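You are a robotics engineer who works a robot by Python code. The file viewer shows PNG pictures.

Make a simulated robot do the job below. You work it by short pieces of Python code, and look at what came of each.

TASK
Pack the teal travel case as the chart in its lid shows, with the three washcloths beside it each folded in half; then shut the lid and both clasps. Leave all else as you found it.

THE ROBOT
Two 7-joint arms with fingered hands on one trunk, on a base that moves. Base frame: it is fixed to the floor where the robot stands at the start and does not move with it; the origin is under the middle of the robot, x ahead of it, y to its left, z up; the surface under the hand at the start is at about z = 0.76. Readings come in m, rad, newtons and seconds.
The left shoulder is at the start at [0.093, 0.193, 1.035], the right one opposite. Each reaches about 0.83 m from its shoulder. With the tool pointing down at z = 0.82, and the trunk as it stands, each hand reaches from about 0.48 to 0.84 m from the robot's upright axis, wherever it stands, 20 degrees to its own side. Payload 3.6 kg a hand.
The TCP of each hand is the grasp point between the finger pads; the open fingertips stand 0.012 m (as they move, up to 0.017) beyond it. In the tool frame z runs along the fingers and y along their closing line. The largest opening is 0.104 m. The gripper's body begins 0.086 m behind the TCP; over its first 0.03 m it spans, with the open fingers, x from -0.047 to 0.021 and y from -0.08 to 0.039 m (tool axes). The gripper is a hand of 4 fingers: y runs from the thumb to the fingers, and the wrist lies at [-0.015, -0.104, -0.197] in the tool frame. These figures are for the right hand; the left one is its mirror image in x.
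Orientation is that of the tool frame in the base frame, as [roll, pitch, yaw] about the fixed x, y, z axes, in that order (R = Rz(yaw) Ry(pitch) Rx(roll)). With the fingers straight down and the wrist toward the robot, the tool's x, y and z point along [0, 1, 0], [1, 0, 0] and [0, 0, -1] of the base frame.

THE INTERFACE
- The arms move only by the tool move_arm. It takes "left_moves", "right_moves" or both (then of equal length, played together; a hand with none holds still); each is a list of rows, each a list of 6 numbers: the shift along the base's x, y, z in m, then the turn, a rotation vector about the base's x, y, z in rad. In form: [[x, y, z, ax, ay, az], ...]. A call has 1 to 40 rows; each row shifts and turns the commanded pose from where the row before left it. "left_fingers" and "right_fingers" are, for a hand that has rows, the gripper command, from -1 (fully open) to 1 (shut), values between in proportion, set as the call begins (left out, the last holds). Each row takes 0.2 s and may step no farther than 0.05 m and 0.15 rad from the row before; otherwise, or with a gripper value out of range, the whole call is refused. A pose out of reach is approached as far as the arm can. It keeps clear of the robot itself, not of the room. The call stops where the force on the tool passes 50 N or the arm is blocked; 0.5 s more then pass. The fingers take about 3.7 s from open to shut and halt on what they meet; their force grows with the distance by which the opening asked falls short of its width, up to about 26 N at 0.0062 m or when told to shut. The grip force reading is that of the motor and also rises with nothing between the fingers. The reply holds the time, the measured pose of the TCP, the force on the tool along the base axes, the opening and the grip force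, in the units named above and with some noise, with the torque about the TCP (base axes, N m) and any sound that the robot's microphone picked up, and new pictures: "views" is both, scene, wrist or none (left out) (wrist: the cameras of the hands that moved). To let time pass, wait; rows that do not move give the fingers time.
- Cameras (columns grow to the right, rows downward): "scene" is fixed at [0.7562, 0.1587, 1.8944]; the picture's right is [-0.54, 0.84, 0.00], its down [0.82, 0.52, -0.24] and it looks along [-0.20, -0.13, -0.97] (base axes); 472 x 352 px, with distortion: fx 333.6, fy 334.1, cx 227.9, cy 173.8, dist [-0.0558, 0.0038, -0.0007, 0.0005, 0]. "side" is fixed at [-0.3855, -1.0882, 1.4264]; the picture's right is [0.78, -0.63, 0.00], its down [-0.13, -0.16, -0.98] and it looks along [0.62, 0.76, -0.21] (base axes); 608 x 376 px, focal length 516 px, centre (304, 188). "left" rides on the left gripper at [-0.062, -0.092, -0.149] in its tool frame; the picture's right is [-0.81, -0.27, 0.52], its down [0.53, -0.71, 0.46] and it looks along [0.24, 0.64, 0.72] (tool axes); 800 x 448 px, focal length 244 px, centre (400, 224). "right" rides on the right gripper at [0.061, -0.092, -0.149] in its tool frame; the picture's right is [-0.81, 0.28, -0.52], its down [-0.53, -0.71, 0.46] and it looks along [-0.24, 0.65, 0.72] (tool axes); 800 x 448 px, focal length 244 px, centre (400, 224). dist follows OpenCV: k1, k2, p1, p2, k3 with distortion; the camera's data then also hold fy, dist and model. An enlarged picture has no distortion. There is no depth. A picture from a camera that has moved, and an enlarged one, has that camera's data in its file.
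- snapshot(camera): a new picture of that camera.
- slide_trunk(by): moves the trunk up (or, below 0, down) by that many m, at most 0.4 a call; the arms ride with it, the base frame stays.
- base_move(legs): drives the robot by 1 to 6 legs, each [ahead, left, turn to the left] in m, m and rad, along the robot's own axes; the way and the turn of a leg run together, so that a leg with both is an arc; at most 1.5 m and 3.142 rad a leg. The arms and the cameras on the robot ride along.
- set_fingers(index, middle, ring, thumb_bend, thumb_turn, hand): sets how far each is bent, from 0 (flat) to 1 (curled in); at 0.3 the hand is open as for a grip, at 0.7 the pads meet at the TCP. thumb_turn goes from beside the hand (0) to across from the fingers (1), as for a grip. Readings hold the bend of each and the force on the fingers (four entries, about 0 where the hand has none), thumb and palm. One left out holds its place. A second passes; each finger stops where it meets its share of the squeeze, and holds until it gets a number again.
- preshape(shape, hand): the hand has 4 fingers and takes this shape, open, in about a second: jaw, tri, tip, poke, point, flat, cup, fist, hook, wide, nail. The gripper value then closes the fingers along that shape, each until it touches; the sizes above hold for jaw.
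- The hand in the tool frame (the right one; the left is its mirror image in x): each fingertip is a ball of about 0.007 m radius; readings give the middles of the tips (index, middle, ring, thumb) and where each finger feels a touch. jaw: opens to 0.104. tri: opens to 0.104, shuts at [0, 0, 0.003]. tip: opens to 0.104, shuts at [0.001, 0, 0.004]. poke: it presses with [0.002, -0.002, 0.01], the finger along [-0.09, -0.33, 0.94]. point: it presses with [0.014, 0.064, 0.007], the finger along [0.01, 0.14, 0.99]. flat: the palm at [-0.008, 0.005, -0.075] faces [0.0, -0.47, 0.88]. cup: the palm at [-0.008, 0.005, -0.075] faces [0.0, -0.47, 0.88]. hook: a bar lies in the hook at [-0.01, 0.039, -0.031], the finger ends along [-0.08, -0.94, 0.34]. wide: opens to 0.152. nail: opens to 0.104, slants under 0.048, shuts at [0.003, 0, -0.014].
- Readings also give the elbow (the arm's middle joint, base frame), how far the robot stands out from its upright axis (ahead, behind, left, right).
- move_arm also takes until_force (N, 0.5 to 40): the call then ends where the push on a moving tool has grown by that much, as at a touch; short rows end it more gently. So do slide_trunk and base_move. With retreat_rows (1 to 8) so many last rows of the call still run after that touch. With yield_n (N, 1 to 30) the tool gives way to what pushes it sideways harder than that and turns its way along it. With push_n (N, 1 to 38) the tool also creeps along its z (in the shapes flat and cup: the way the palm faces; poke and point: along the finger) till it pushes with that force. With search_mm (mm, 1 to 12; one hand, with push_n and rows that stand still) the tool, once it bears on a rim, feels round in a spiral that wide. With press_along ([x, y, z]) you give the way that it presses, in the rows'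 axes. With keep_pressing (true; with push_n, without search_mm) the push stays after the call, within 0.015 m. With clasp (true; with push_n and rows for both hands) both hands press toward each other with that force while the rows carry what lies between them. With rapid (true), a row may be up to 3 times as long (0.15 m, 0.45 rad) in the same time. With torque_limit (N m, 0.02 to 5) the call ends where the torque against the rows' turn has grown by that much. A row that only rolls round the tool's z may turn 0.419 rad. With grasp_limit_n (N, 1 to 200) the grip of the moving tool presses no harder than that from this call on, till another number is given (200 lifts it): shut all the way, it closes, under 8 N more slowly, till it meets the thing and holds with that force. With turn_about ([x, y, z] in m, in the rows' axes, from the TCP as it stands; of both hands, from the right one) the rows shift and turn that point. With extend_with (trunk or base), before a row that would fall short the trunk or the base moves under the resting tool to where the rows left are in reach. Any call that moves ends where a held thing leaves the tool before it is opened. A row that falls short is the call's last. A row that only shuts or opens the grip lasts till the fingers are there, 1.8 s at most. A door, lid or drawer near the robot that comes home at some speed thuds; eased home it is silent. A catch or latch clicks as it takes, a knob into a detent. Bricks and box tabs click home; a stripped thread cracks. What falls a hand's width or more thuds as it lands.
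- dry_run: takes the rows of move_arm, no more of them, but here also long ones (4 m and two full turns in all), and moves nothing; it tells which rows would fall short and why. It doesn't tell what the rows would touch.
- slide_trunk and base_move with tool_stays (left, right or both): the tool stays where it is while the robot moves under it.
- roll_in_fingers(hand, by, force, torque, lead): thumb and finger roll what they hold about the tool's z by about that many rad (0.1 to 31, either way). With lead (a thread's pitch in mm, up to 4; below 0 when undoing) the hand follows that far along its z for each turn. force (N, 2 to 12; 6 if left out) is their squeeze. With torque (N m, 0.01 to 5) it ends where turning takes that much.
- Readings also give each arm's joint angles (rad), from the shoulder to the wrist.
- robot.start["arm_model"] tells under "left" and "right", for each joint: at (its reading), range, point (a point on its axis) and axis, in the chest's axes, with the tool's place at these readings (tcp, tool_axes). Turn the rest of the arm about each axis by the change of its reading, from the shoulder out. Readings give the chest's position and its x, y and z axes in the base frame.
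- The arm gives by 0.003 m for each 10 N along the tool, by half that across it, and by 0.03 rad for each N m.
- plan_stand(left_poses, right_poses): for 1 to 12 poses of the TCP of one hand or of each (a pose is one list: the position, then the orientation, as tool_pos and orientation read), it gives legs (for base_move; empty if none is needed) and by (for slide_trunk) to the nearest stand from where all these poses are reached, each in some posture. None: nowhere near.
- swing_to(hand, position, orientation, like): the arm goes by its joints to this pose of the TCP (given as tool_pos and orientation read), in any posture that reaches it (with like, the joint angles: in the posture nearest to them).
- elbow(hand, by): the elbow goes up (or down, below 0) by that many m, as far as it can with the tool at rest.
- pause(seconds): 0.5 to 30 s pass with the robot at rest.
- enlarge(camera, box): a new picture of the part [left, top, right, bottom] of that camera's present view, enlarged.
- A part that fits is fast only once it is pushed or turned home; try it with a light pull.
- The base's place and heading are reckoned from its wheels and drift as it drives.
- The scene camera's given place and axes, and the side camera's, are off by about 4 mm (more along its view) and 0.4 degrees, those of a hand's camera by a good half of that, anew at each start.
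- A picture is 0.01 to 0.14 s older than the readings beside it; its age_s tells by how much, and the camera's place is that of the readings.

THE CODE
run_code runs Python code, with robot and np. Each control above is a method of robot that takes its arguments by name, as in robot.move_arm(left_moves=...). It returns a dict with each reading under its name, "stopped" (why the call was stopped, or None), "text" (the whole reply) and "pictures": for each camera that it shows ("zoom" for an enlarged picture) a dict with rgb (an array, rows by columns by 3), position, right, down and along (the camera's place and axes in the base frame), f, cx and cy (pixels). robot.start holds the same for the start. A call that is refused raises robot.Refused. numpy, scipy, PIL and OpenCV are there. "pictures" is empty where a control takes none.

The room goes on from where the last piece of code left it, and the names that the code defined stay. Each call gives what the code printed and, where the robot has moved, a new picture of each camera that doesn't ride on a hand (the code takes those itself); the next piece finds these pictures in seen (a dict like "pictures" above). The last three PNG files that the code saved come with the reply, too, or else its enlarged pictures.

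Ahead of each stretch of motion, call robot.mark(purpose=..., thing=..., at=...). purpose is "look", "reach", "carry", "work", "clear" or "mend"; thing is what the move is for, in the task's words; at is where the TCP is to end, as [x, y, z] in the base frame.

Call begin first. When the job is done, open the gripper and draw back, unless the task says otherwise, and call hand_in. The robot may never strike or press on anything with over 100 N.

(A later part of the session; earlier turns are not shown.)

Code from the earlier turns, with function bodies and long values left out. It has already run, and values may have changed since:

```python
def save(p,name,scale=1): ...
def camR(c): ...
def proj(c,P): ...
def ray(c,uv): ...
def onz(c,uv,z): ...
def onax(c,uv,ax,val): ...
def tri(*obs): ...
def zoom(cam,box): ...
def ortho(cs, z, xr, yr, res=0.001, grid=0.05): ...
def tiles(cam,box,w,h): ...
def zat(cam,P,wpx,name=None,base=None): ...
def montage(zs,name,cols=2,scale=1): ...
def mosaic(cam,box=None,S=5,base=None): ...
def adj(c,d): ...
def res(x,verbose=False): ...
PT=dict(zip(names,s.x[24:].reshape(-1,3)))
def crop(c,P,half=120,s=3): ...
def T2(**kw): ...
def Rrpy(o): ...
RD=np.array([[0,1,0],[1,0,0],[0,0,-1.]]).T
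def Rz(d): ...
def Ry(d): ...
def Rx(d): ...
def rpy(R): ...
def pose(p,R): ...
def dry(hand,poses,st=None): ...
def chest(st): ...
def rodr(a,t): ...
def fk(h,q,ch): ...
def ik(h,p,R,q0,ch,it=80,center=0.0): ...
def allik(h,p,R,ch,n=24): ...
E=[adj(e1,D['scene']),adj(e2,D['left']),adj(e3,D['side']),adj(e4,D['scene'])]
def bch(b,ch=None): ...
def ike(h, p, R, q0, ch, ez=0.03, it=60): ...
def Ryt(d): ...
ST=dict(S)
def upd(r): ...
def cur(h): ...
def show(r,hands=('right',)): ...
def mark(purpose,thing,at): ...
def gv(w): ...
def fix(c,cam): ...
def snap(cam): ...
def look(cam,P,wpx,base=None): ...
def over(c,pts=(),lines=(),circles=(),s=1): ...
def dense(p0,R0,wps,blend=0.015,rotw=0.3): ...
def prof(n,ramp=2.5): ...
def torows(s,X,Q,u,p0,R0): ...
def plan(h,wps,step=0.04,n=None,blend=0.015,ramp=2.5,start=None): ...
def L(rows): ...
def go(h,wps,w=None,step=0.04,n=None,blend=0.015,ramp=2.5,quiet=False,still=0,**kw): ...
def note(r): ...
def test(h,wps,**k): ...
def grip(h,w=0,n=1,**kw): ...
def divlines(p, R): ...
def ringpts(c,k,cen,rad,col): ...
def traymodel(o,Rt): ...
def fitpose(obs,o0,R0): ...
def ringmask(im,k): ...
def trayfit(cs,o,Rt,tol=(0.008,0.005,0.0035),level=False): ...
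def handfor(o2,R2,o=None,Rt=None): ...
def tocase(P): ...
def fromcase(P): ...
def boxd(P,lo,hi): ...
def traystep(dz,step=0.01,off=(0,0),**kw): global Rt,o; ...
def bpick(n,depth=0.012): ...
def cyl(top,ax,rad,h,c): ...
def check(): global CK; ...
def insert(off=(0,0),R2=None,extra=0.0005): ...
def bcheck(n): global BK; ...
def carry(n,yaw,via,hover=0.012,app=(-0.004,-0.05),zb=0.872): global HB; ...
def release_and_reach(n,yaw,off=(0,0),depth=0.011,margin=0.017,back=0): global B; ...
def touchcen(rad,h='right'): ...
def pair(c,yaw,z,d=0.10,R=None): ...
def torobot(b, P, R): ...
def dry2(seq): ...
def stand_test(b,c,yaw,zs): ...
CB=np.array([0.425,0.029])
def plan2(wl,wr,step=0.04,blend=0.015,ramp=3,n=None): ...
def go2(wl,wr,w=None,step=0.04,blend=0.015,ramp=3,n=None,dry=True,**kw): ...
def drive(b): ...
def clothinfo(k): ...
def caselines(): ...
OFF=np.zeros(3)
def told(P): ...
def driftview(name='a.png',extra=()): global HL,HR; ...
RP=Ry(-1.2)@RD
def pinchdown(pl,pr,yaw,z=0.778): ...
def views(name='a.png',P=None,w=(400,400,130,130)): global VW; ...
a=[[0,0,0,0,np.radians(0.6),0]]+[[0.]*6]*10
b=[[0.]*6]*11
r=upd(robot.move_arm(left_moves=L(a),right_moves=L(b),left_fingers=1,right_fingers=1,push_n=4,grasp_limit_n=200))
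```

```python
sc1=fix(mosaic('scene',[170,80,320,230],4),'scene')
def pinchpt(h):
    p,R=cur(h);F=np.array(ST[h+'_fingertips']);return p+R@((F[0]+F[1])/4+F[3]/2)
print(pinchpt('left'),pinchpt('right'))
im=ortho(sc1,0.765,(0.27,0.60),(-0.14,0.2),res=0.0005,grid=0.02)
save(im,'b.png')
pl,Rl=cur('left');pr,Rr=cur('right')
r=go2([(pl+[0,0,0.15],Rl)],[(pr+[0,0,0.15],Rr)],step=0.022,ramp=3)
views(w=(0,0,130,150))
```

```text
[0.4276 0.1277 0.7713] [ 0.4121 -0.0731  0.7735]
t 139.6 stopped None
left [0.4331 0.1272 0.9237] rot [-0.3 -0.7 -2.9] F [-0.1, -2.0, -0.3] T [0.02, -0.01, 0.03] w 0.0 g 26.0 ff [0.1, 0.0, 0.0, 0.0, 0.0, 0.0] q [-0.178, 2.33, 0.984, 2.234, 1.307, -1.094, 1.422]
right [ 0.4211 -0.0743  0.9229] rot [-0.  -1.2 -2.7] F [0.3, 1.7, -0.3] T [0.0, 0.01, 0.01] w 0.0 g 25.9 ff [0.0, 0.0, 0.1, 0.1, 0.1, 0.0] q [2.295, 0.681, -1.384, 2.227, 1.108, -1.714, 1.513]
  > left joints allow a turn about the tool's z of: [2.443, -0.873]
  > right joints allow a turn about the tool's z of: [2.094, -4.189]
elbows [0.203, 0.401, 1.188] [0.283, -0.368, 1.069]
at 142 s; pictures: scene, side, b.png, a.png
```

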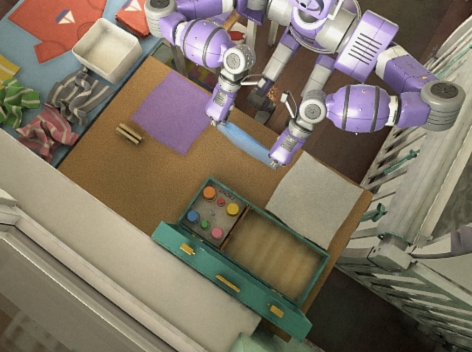

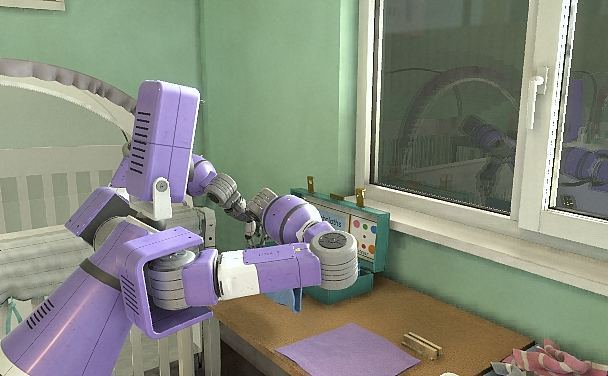

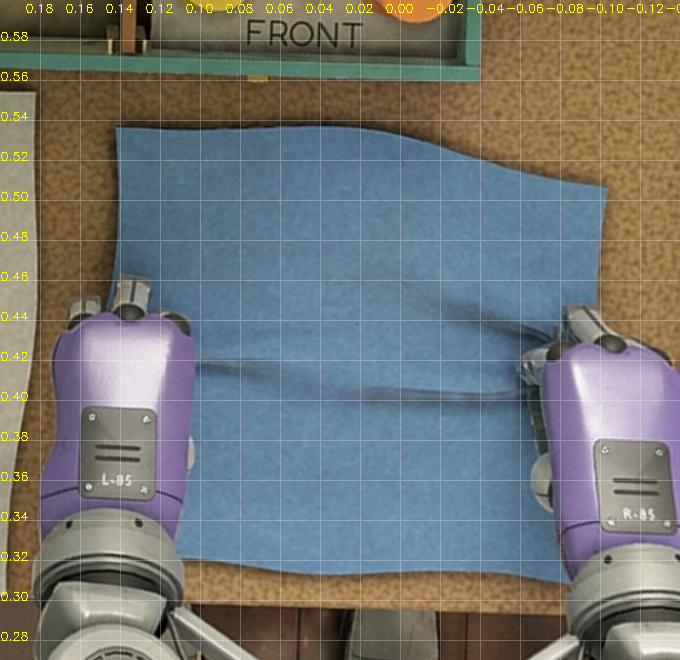

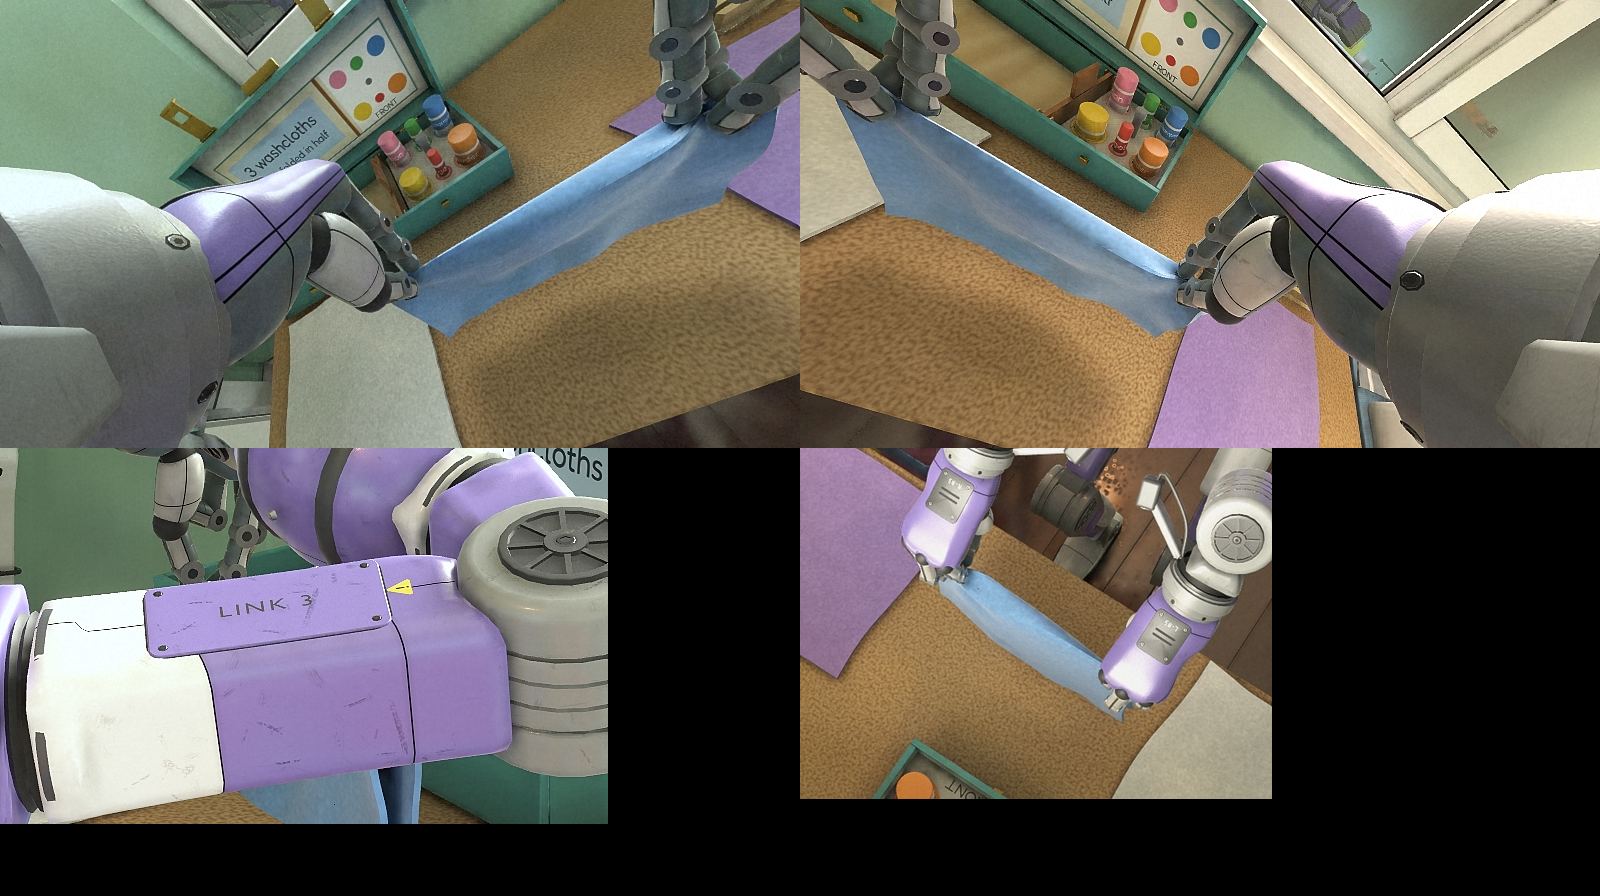

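```python
a=look('side',[0.42,-0.03,0.82],70);b=look('scene',[0.43,0.03,0.86],90);c=look('left',[0.42,-0.08,0.86],300);d=look('right',[0.43,0.13,0.86],300)
HV=[a,b,c,d]
montage(HV,'a.png',scale=1.2)
print(ST['left_fingertips'],ST['right_fingertips'])
```

```text
[[-0.0094, 0.001, 0.0037], [0.0081, 0.003, 0.0043], [0.0247, -0.0038, -0.0663], [0.0, -0.0131, 0.0039]] [[0.0097, -0.0013, 0.0031], [-0.0088, -0.0034, 0.0032], [-0.0264, -0.0058, -0.0662], [0.0014, -0.0174, 0.0037]]
at 142 s; pictures: a.png
```

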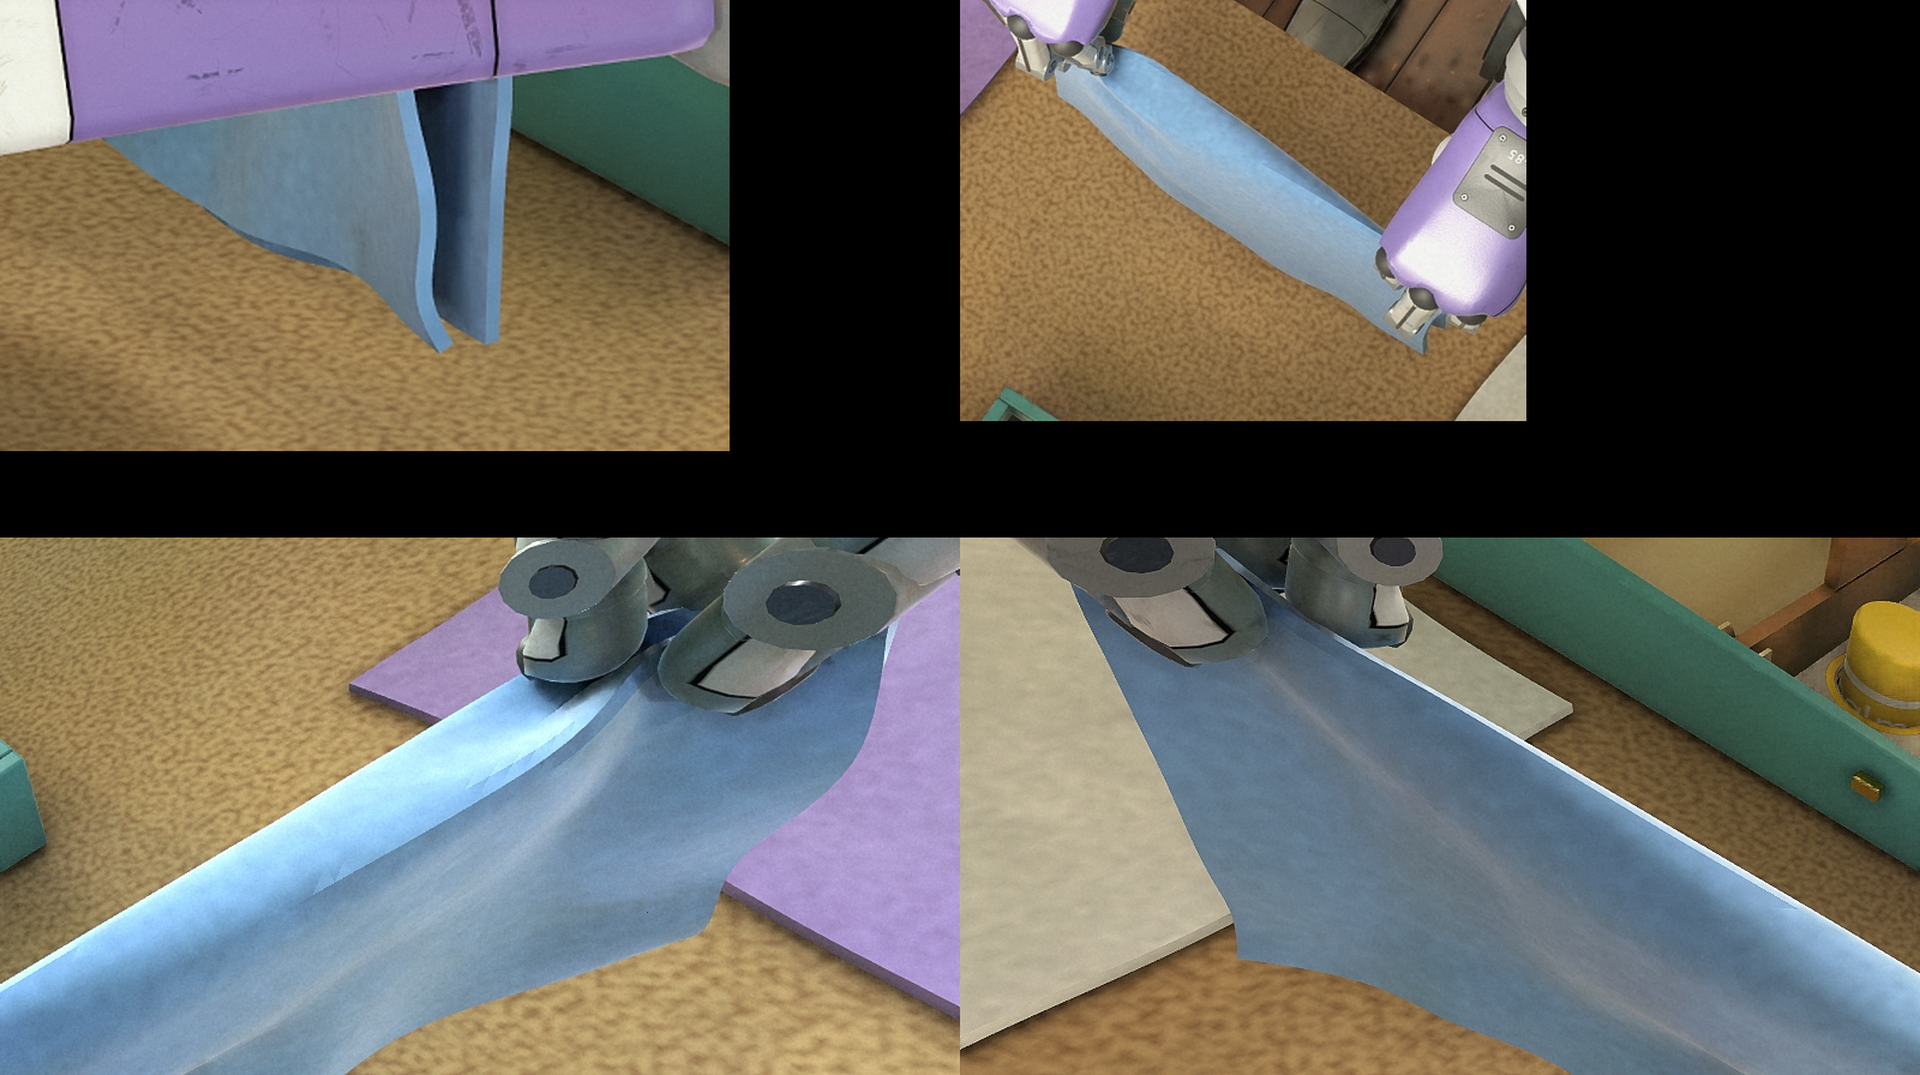

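```python
print('corner',onax(HV[0],(445/1.2,350/1.2),1,-0.098))
def hold():
    (pl,Rl),(pr,Rr)=cur('left'),cur('right');return np.linalg.norm((pl-pr)[:2])/2
def cpair(u,z,d,v=0.316,pitch=0):
    c=told(fromcase([u,v,z]));return pair(c,-1.77+OFF[2],z,d,Ry(pitch)@RD)
DH=hold()-0.0012;print(DH)
BP=(0.06,0.03,2)
mark('carry','blue washcloth',fromcase([0.135,0.316,0.80]))
drive(BP)
def path2(seq,**k): return go2([s[0] for s in seq],[s[1] for s in seq],**k)
r=path2([cpair(-0.03,0.935,DH,0.24),cpair(-0.012,0.932,DH)],step=0.025,ramp=4,blend=0.02)
driftview()
```

```text
corner [ 0.3948 -0.098   0.8167]
0.09972850192091429
t 143.3 stopped None
left [0.5617 0.1737 0.9235] rot [-0.3 -0.7 -1. ] F [0.2, -1.8, -0.2] T [-0.01, 0.03, 0.01] w 0.0 g 25.5 ff [0.0, 0.0, 0.0, 0.0, 0.1, 0.0] q [-0.178, 2.33, 0.984, 2.234, 1.307, -1.094, 1.422]
right [ 0.5569 -0.0284  0.9229] rot [ 0.  -1.2 -0.8] F [0.1, 1.9, -0.2] T [0.0, -0.01, 0.0] w 0.0 g 25.9 ff [0.1, 0.0, 0.0, 0.1, 0.1, 0.0] q [2.295, 0.682, -1.384, 2.225, 1.108, -1.714, 1.511]
base [0.0641, 0.0256, 0.033]
t 147.0 stopped None
left [0.5695 0.3861 0.932 ] rot [-0.3 -0.1 -1.6] F [0.3, -0.9, -0.4] T [0.02, 0.01, 0.02] w 0.0 g 26.2 ff [0.1, 0.0, 0.0, 0.0, 0.1, 0.1] q [-0.005, 1.768, 0.831, 2.004, 1.459, -1.112, 0.581]
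right [0.564  0.187  0.9323] rot [-0.4 -0.  -1.8] F [-0.1, 0.9, -0.3] T [-0.02, -0.04, 0.0] w 0.0 g 26.3 ff [0.0, 0.0, 0.0, 0.1, 0.1, 0.0] q [2.443, -0.028, -1.529, 1.616, 1.176, -1.682, 1.67]
  > left joints allow a turn about the tool's z of: [2.967, -2.618]
  > right joints allow a turn about the tool's z of: [0.873, -2.618]
elbows [0.206, 0.528, 1.093] [0.464, -0.113, 1.116]
at 147 s; pictures: scene, side, a.png
```

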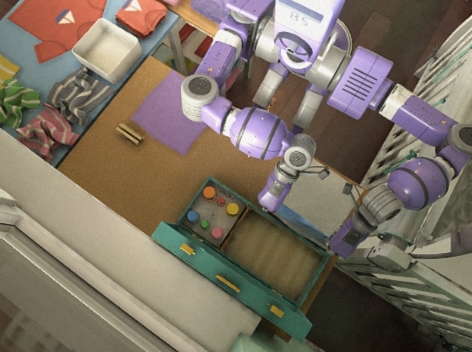

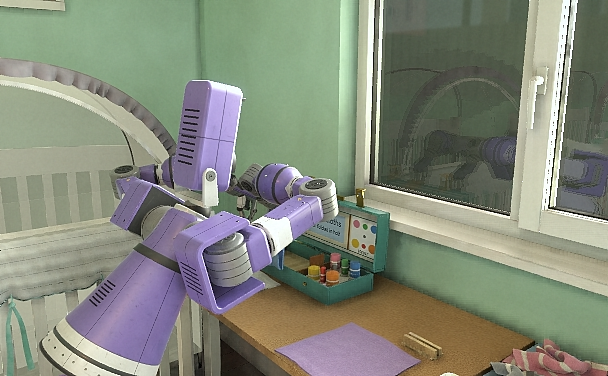

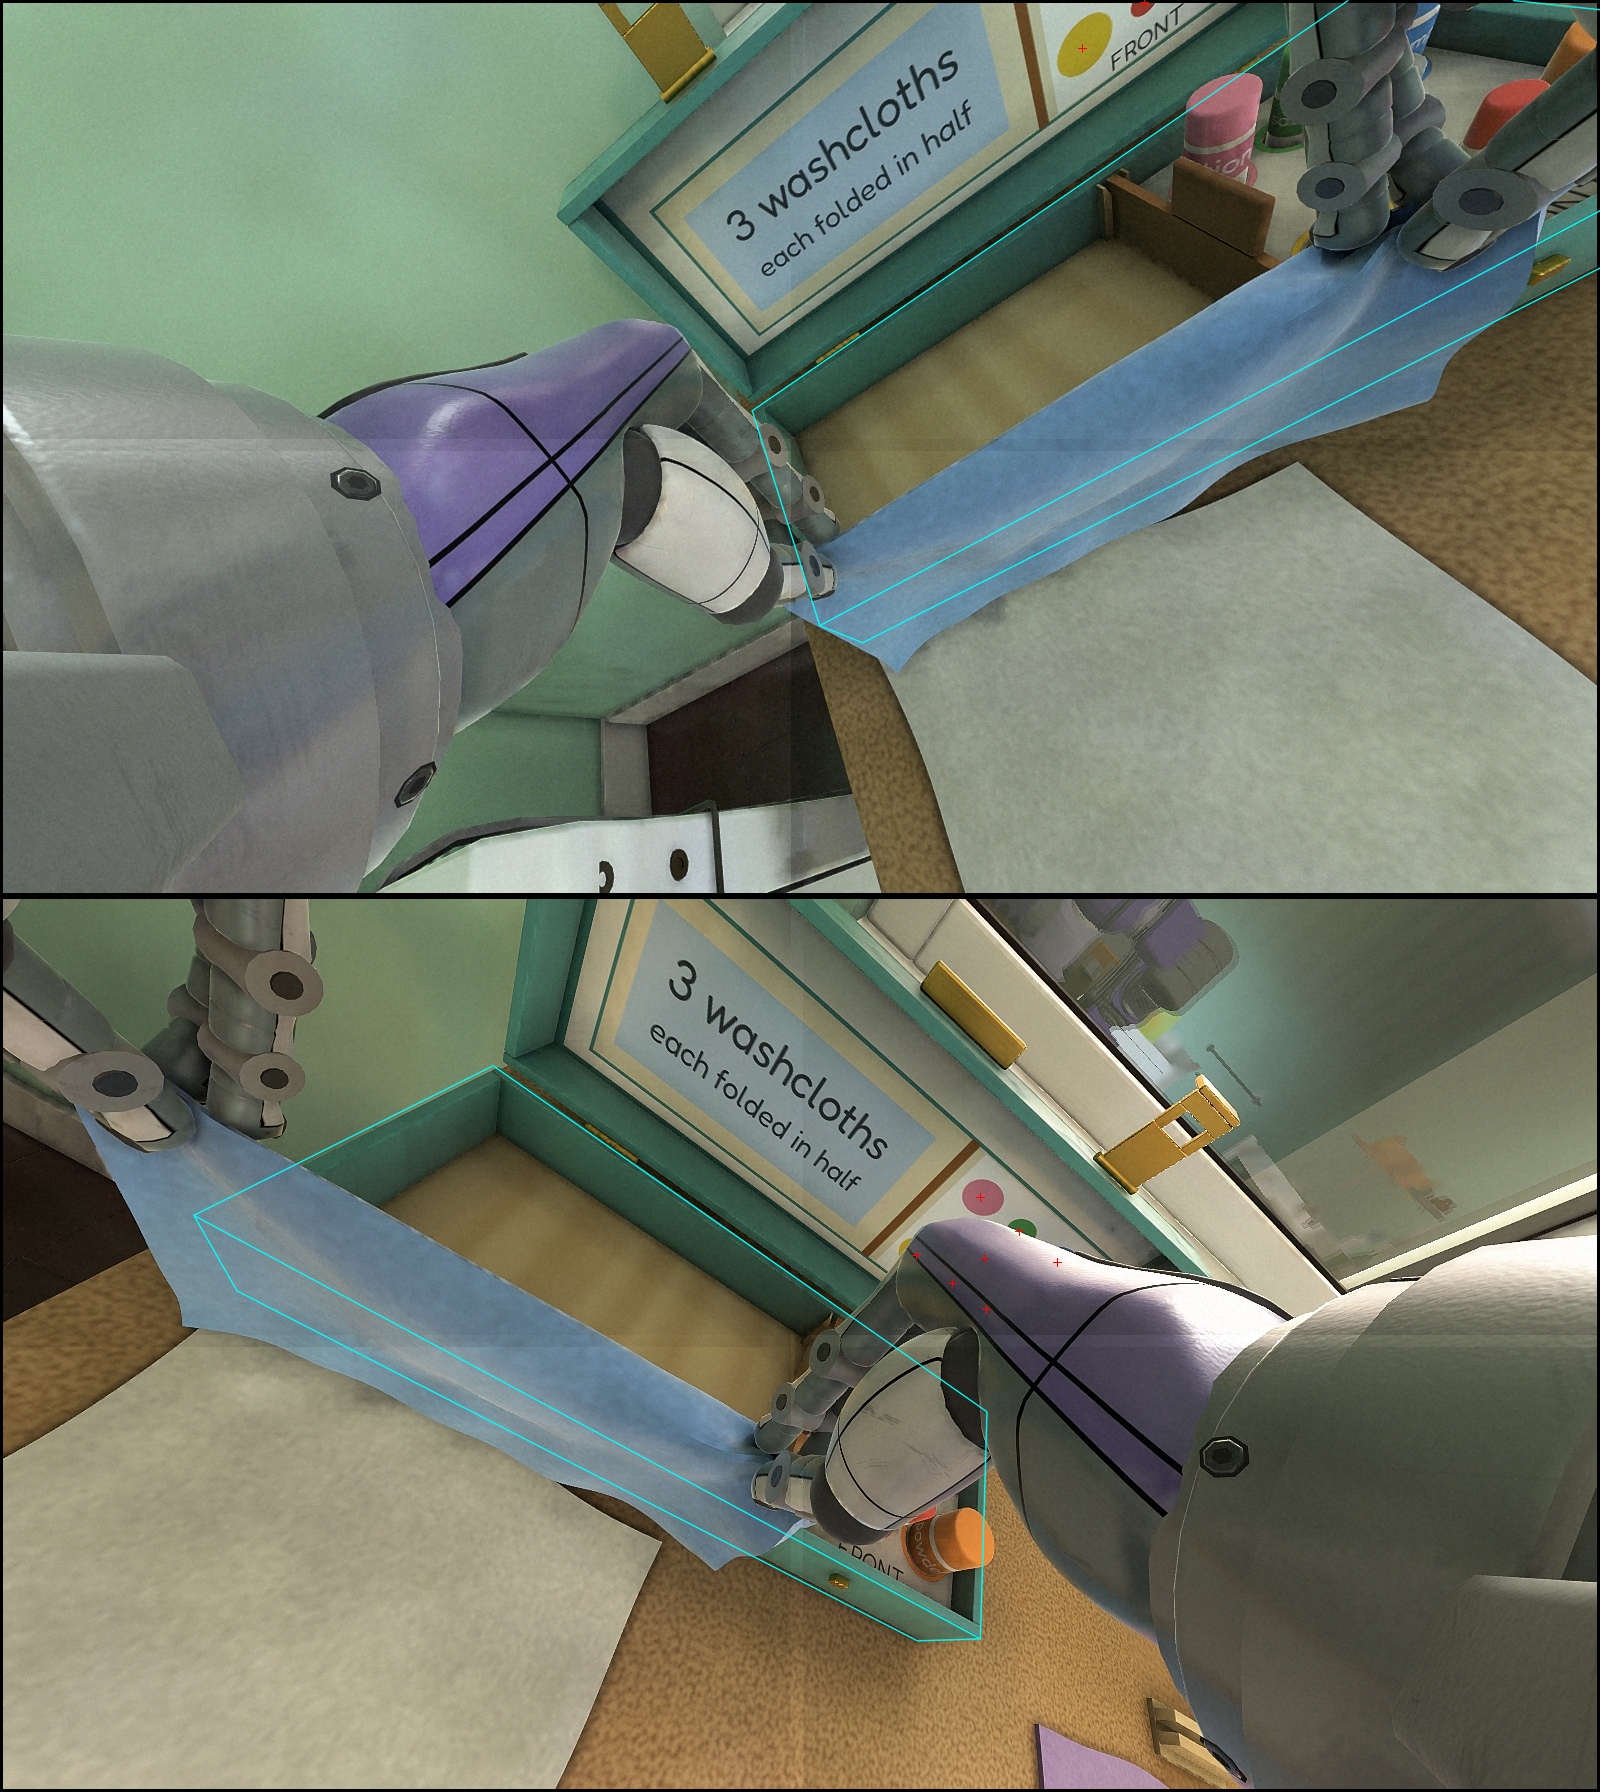

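```python
r=path2([cpair(0.022,0.916,DH),cpair(0.046,0.884,DH),cpair(0.082,0.851,DH),cpair(0.113,0.823,DH),cpair(0.135,0.80,DH)],step=0.012,ramp=2.5,blend=0.008)
def cviews(name='a.png'):
    global VW
    P=fromcase([0.094,0.316,0.78])
    VW=[snap('left'),snap('right'),look('side',P,100),look('scene',P,125)]
    montage(VW,name)
cviews()
```

```text
t 151.6 stopped None
left [0.7169 0.3803 0.8008] rot [ 0.1  0.2 -2. ] F [-0.2, -1.1, 0.0] T [0.02, -0.01, 0.03] w 0.0 g 25.7 ff [0.1, 0.1, 0.0, 0.1, 0.0, 0.1] q [-0.576, 2.248, 0.841, 1.405, 1.566, -0.595, 0.51]
right [0.7109 0.1815 0.8002] rot [ 0.3 -0.2 -1.7] F [-0.3, 1.0, 0.3] T [-0.03, -0.03, 0.0] w 0.0 g 25.9 ff [0.0, 0.0, 0.0, 0.0, 0.0, 0.1] q [2.147, -0.119, -1.642, 1.019, 0.935, -1.279, 1.325]
  > left joints allow a turn about the tool's z of: [1.047, -1.396]
  > right joints allow a turn about the tool's z of: [0.349, -1.396]
elbows [0.349, 0.461, 1.097] [0.467, -0.085, 1.021]
at 155 s; pictures: scene, side, a.png
```

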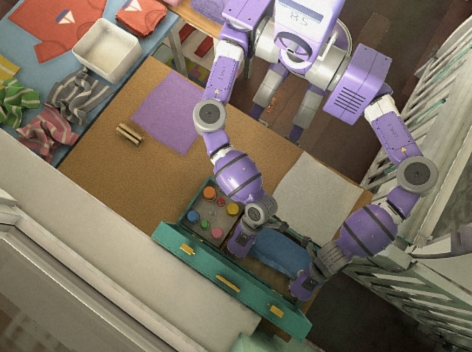

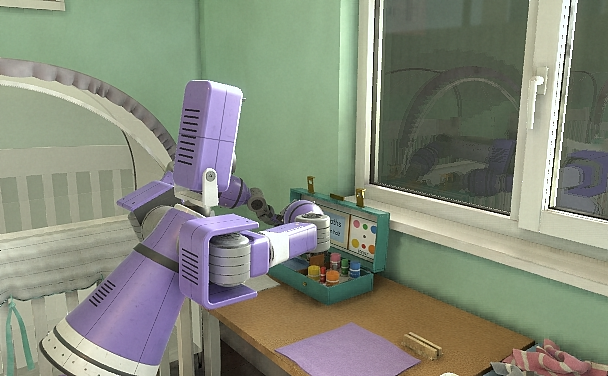

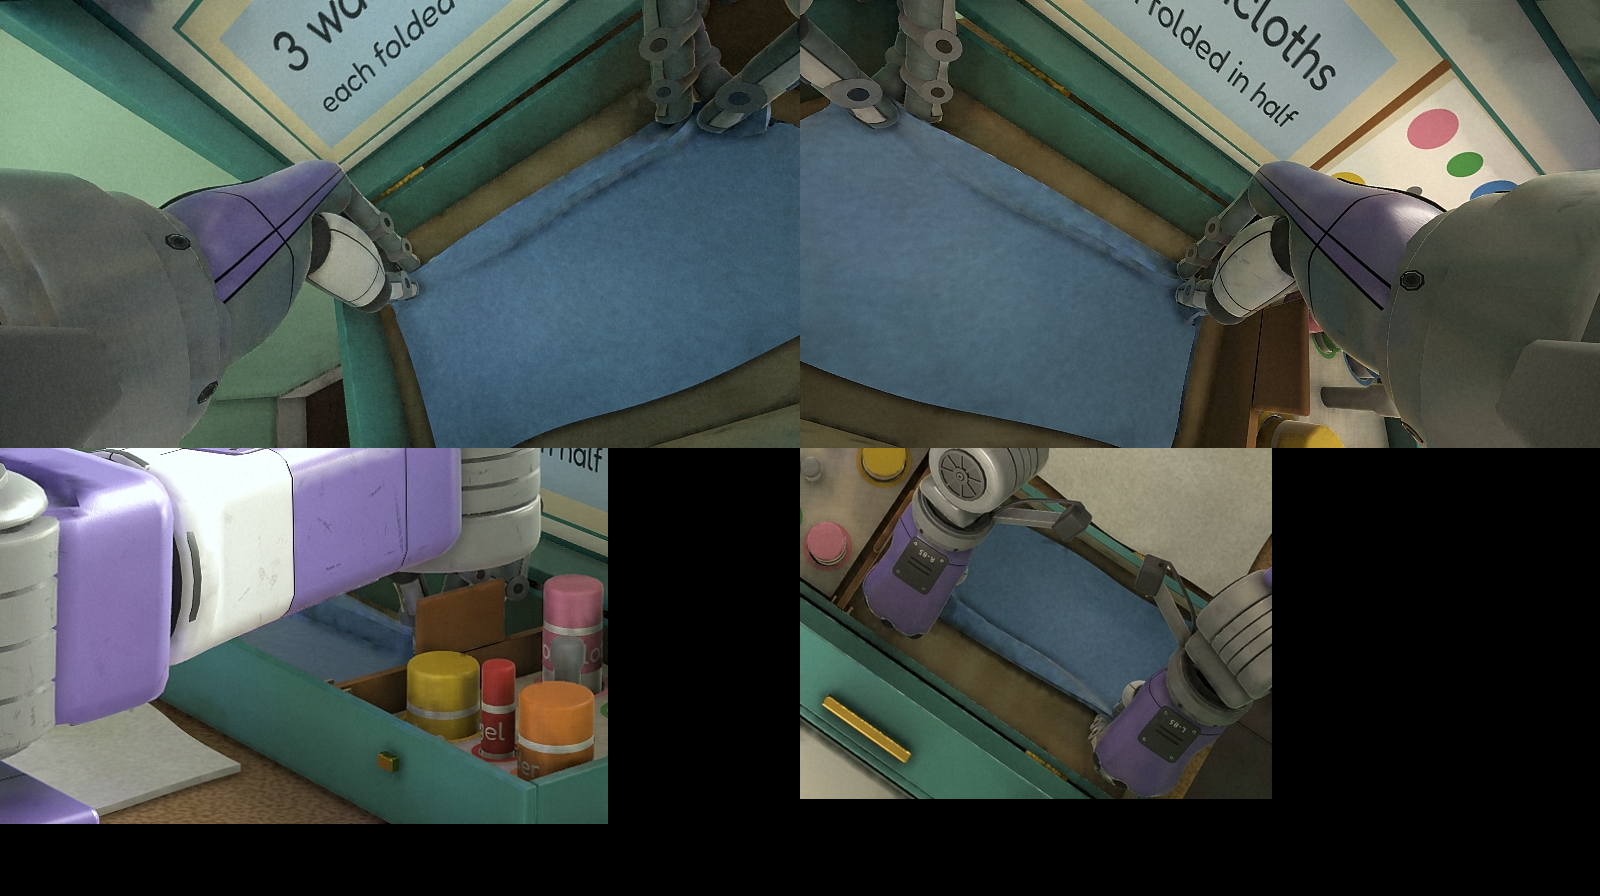

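```python
mark('clear','blue washcloth',fromcase([0.12,0.316,0.87]))
r=upd(robot.move_arm(left_moves=[[0.]*6],right_moves=[[0.]*6],left_fingers=gv(0.022),right_fingers=gv(0.022)));show(r,('left','right'))
r=path2([cpair(0.135,0.835,DH),cpair(0.10,0.885,DH)],step=0.02,ramp=2,blend=0.008)
def cmap(name='b.png',z=0.782):
    global CM
    c=snap('scene');u,v=proj(c,fromcase([0.094,0.316,0.78]))[0]
    CM=fix(mosaic('scene',[u-65,v-55,u+65,v+55],6),'scene')
    save(ortho(CM,z,(0.56,0.79),(0.11,0.45),res=0.0003,grid=0.02),name)
cviews();cmap()
```

```text
t 157.3 stopped None
left [0.7169 0.3809 0.7998] rot [ 0.2  0.2 -2. ] F [0.1, -0.2, 0.0] T [0.03, 0.02, 0.01] w 0.024 g 0.1 ff [0.0, 0.0, 0.0, 0.0, 0.0, 0.0] q [-0.578, 2.246, 0.84, 1.405, 1.564, -0.592, 0.51]
right [0.7111 0.1811 0.8   ] rot [ 0.3 -0.2 -1.8] F [-0.1, 0.1, 0.0] T [-0.02, -0.02, -0.01] w 0.0232 g 0.1 ff [0.1, 0.0, 0.0, 0.1, 0.0, 0.1] q [2.147, -0.117, -1.642, 1.021, 0.935, -1.281, 1.326]
t 159.2 stopped None
left [0.6819 0.3826 0.885 ] rot [ 0.2 -0.1 -1.7] F [0.3, 0.0, -0.4] T [-0.01, 0.02, -0.01] w 0.024 g 0.1 ff [0.1, 0.1, 0.0, 0.0, 0.0, 0.1] q [-0.332, 2.128, 0.838, 1.585, 1.574, -0.791, 0.513]
right [0.6752 0.1829 0.8849] rot [-0.   0.2 -1.8] F [-0.1, 0.2, -0.2] T [-0.04, -0.03, -0.02] w 0.0232 g 0.1 ff [0.1, 0.0, 0.1, 0.1, 0.1, 0.1] q [2.29, -0.07, -1.553, 1.21, 1.026, -1.471, 1.363]
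  > left joints allow a turn about the tool's z of: [1.396, -1.745]
  > right joints allow a turn about the tool's z of: [0.524, -1.745]
elbows [0.304, 0.483, 1.128] [0.47, -0.1, 1.068]
at 159 s; pictures: scene, side, a.png, b.png
```

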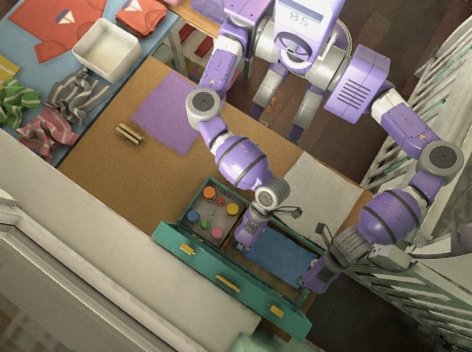

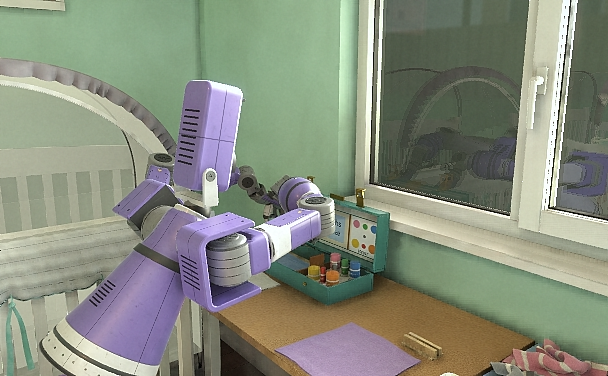

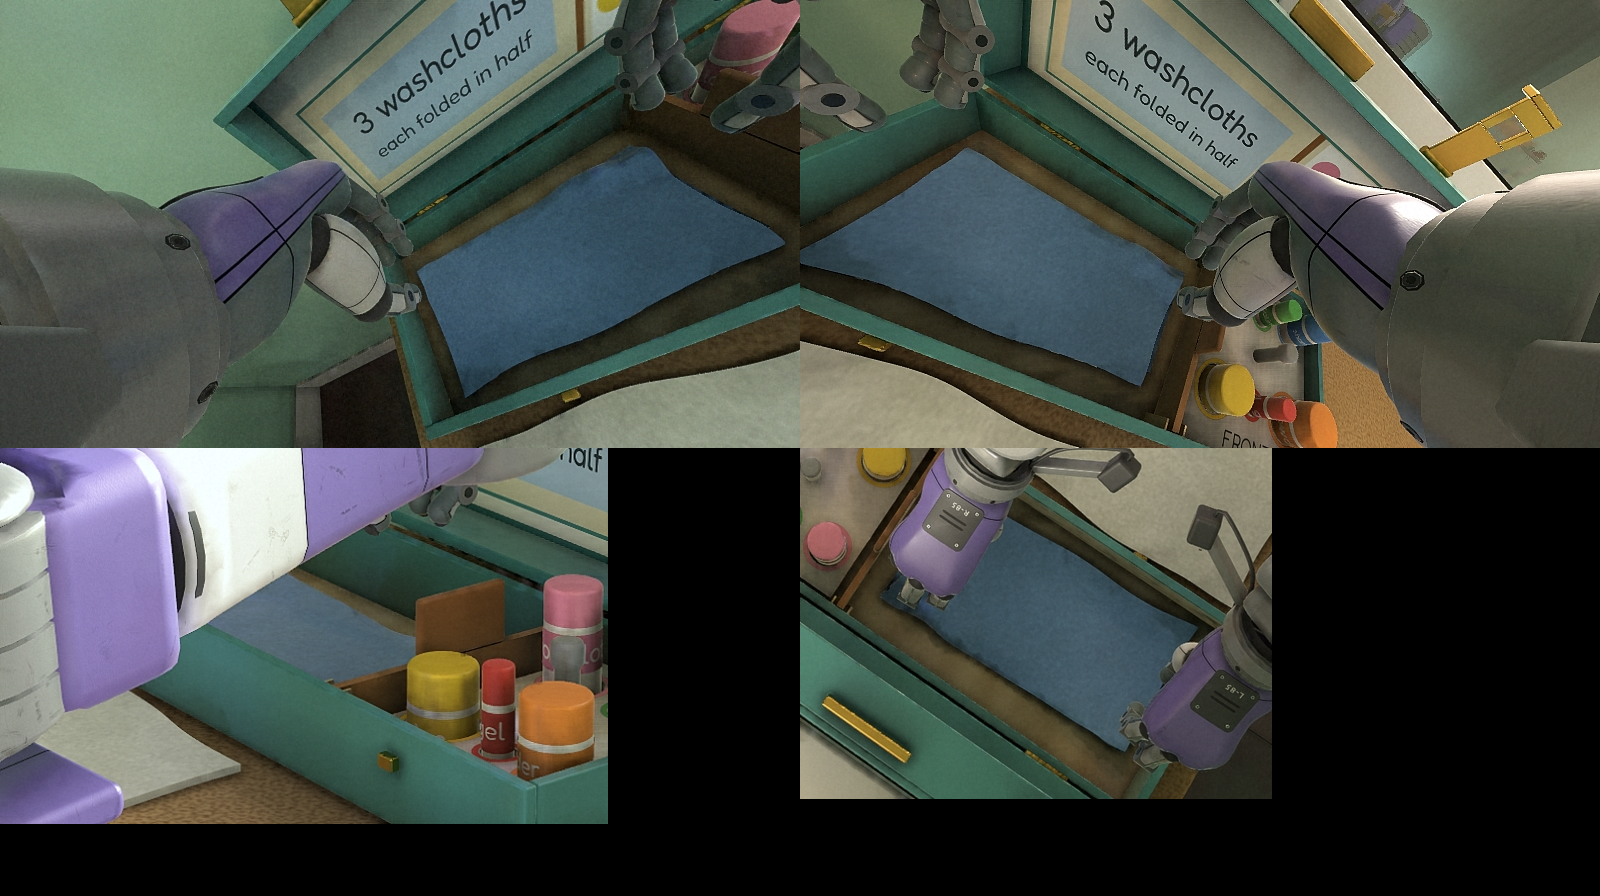

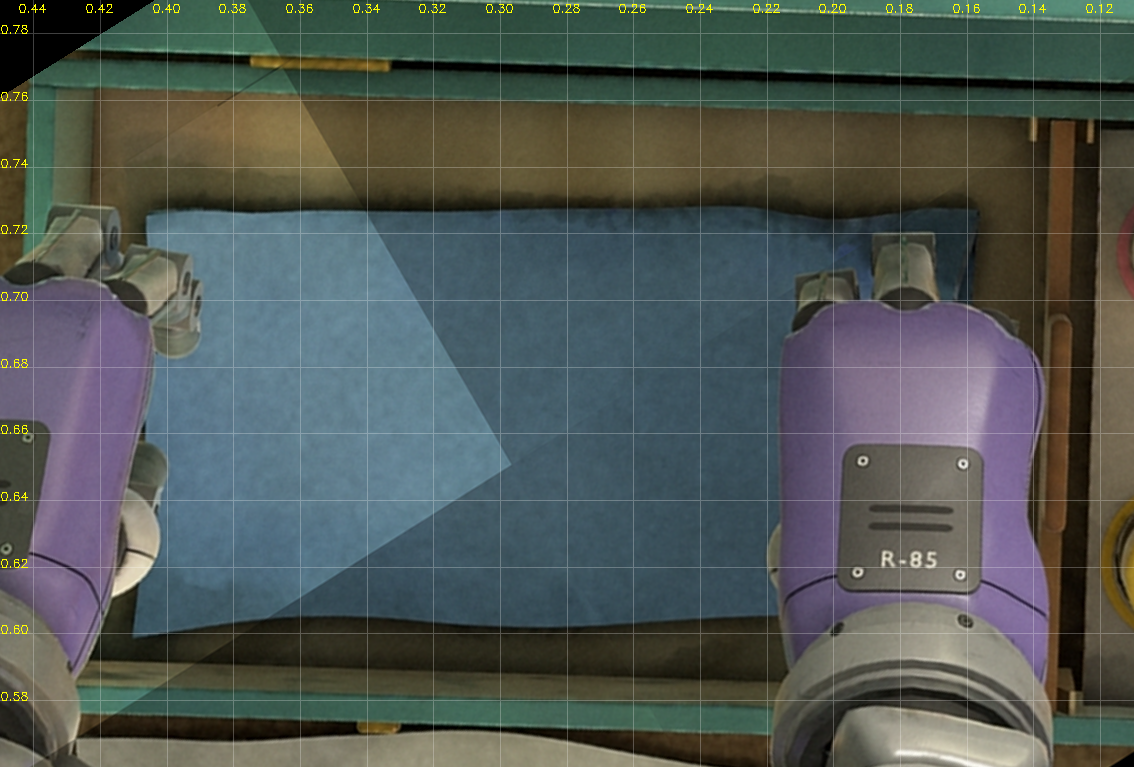

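```python
a=look('left',[0.61,0.17,0.775],200);b=look('right',[0.61,0.39,0.775],200);c=look('left',[0.605,0.39,0.775],200);d=look('right',[0.60,0.17,0.775],200)
montage([a,b,c,d],'a.png')
cs_=snap('side')
for uv in [(5,221),(60,210),(100,203)]: print('rail',onax(cs_,uv,1,0.56))
CW=np.array([0.436,0.3107])
for b in [(-0.03,0.0,5),(-0.06,-0.01,8),(-0.08,-0.03,10)]: stand_test(b,CW,-3,[0.87,0.772])
```

```text
rail [-0.1464  0.56    1.0222]
rail [0.0023 0.56   1.0302]
rail [0.122  0.56   1.0334]
(-0.03, 0.0, 5) every row is in reach 
      [(array([0.08, 0.55, 1.03]), np.float64(0.0), array([-1.1,  1.5,  1.5,  2.2,  1. , -0.8,  0.7])), (array([ 0.45, -0.05,  1.04]), np.float64(0.0), array([ 2.2, -0.1, -1.8,  1.9,  1. , -1.7,  2.2]))]
(-0.06, -0.01, 8) every row is in reach 
      [(array([0.1 , 0.54, 1.09]), np.float64(0.0), array([-0.2,  1.8,  0.5,  2.1,  1. , -0.6,  0.8])), (array([ 0.43, -0.06,  1.04]), np.float64(0.0), array([ 2.2, -0. , -1.8,  1.9,  1. , -1.7,  2.1]))]
(-0.08, -0.03, 10) every row is in reach 
      [(array([0.09, 0.52, 1.09]), np.float64(0.0), array([-0.3,  2. ,  0.6,  2. ,  1.2, -0.6,  0.7])), (array([ 0.41, -0.07,  1.04]), np.float64(0.0), array([ 2.2,  0. , -1.8,  1.8,  1. , -1.6,  2.1]))]
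at 159 s; pictures: scene, side, a.png
```

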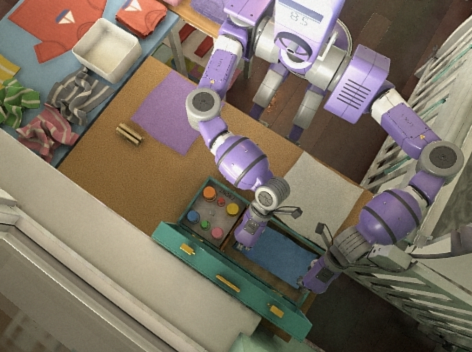

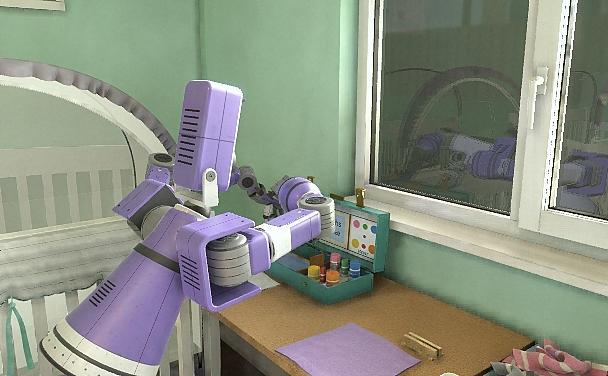

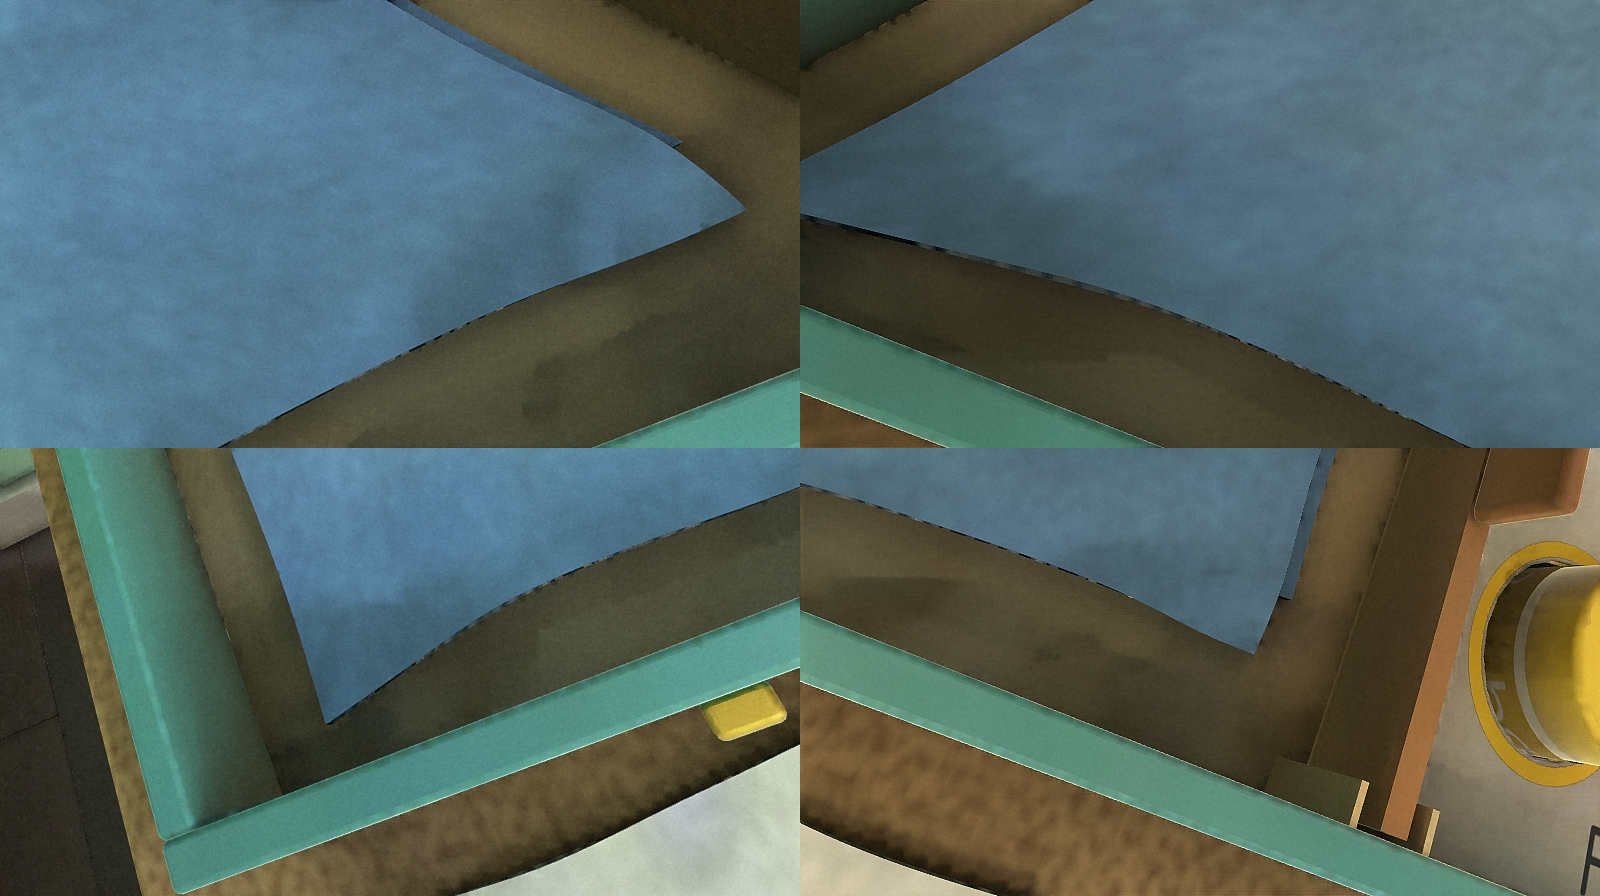

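```python
print('bottom corner',onz(d,(493,150),0.775),'top corner',onz(d,(455,206),0.776))
print(onz(a,(682,144),0.775),onz(a,(746,209),0.776))
p1=crop(E[0],[0.5,0.57,0.92],70,5);p2=crop(E[1],[0.5,0.57,0.92],175,2)
e8=fix(zoom('side',[0,170,160,310]),'side')
XP=[p1,p2,e8]
montage([p1,p2,e8],'a.png',cols=3)
```

```text
bottom corner [0.6195 0.1544 0.775 ] top corner [0.6065 0.1591 0.776 ]
[0.6181 0.1548 0.775 ] [0.6059 0.1597 0.776 ]
at 159 s; pictures: none, as the robot has not moved
```

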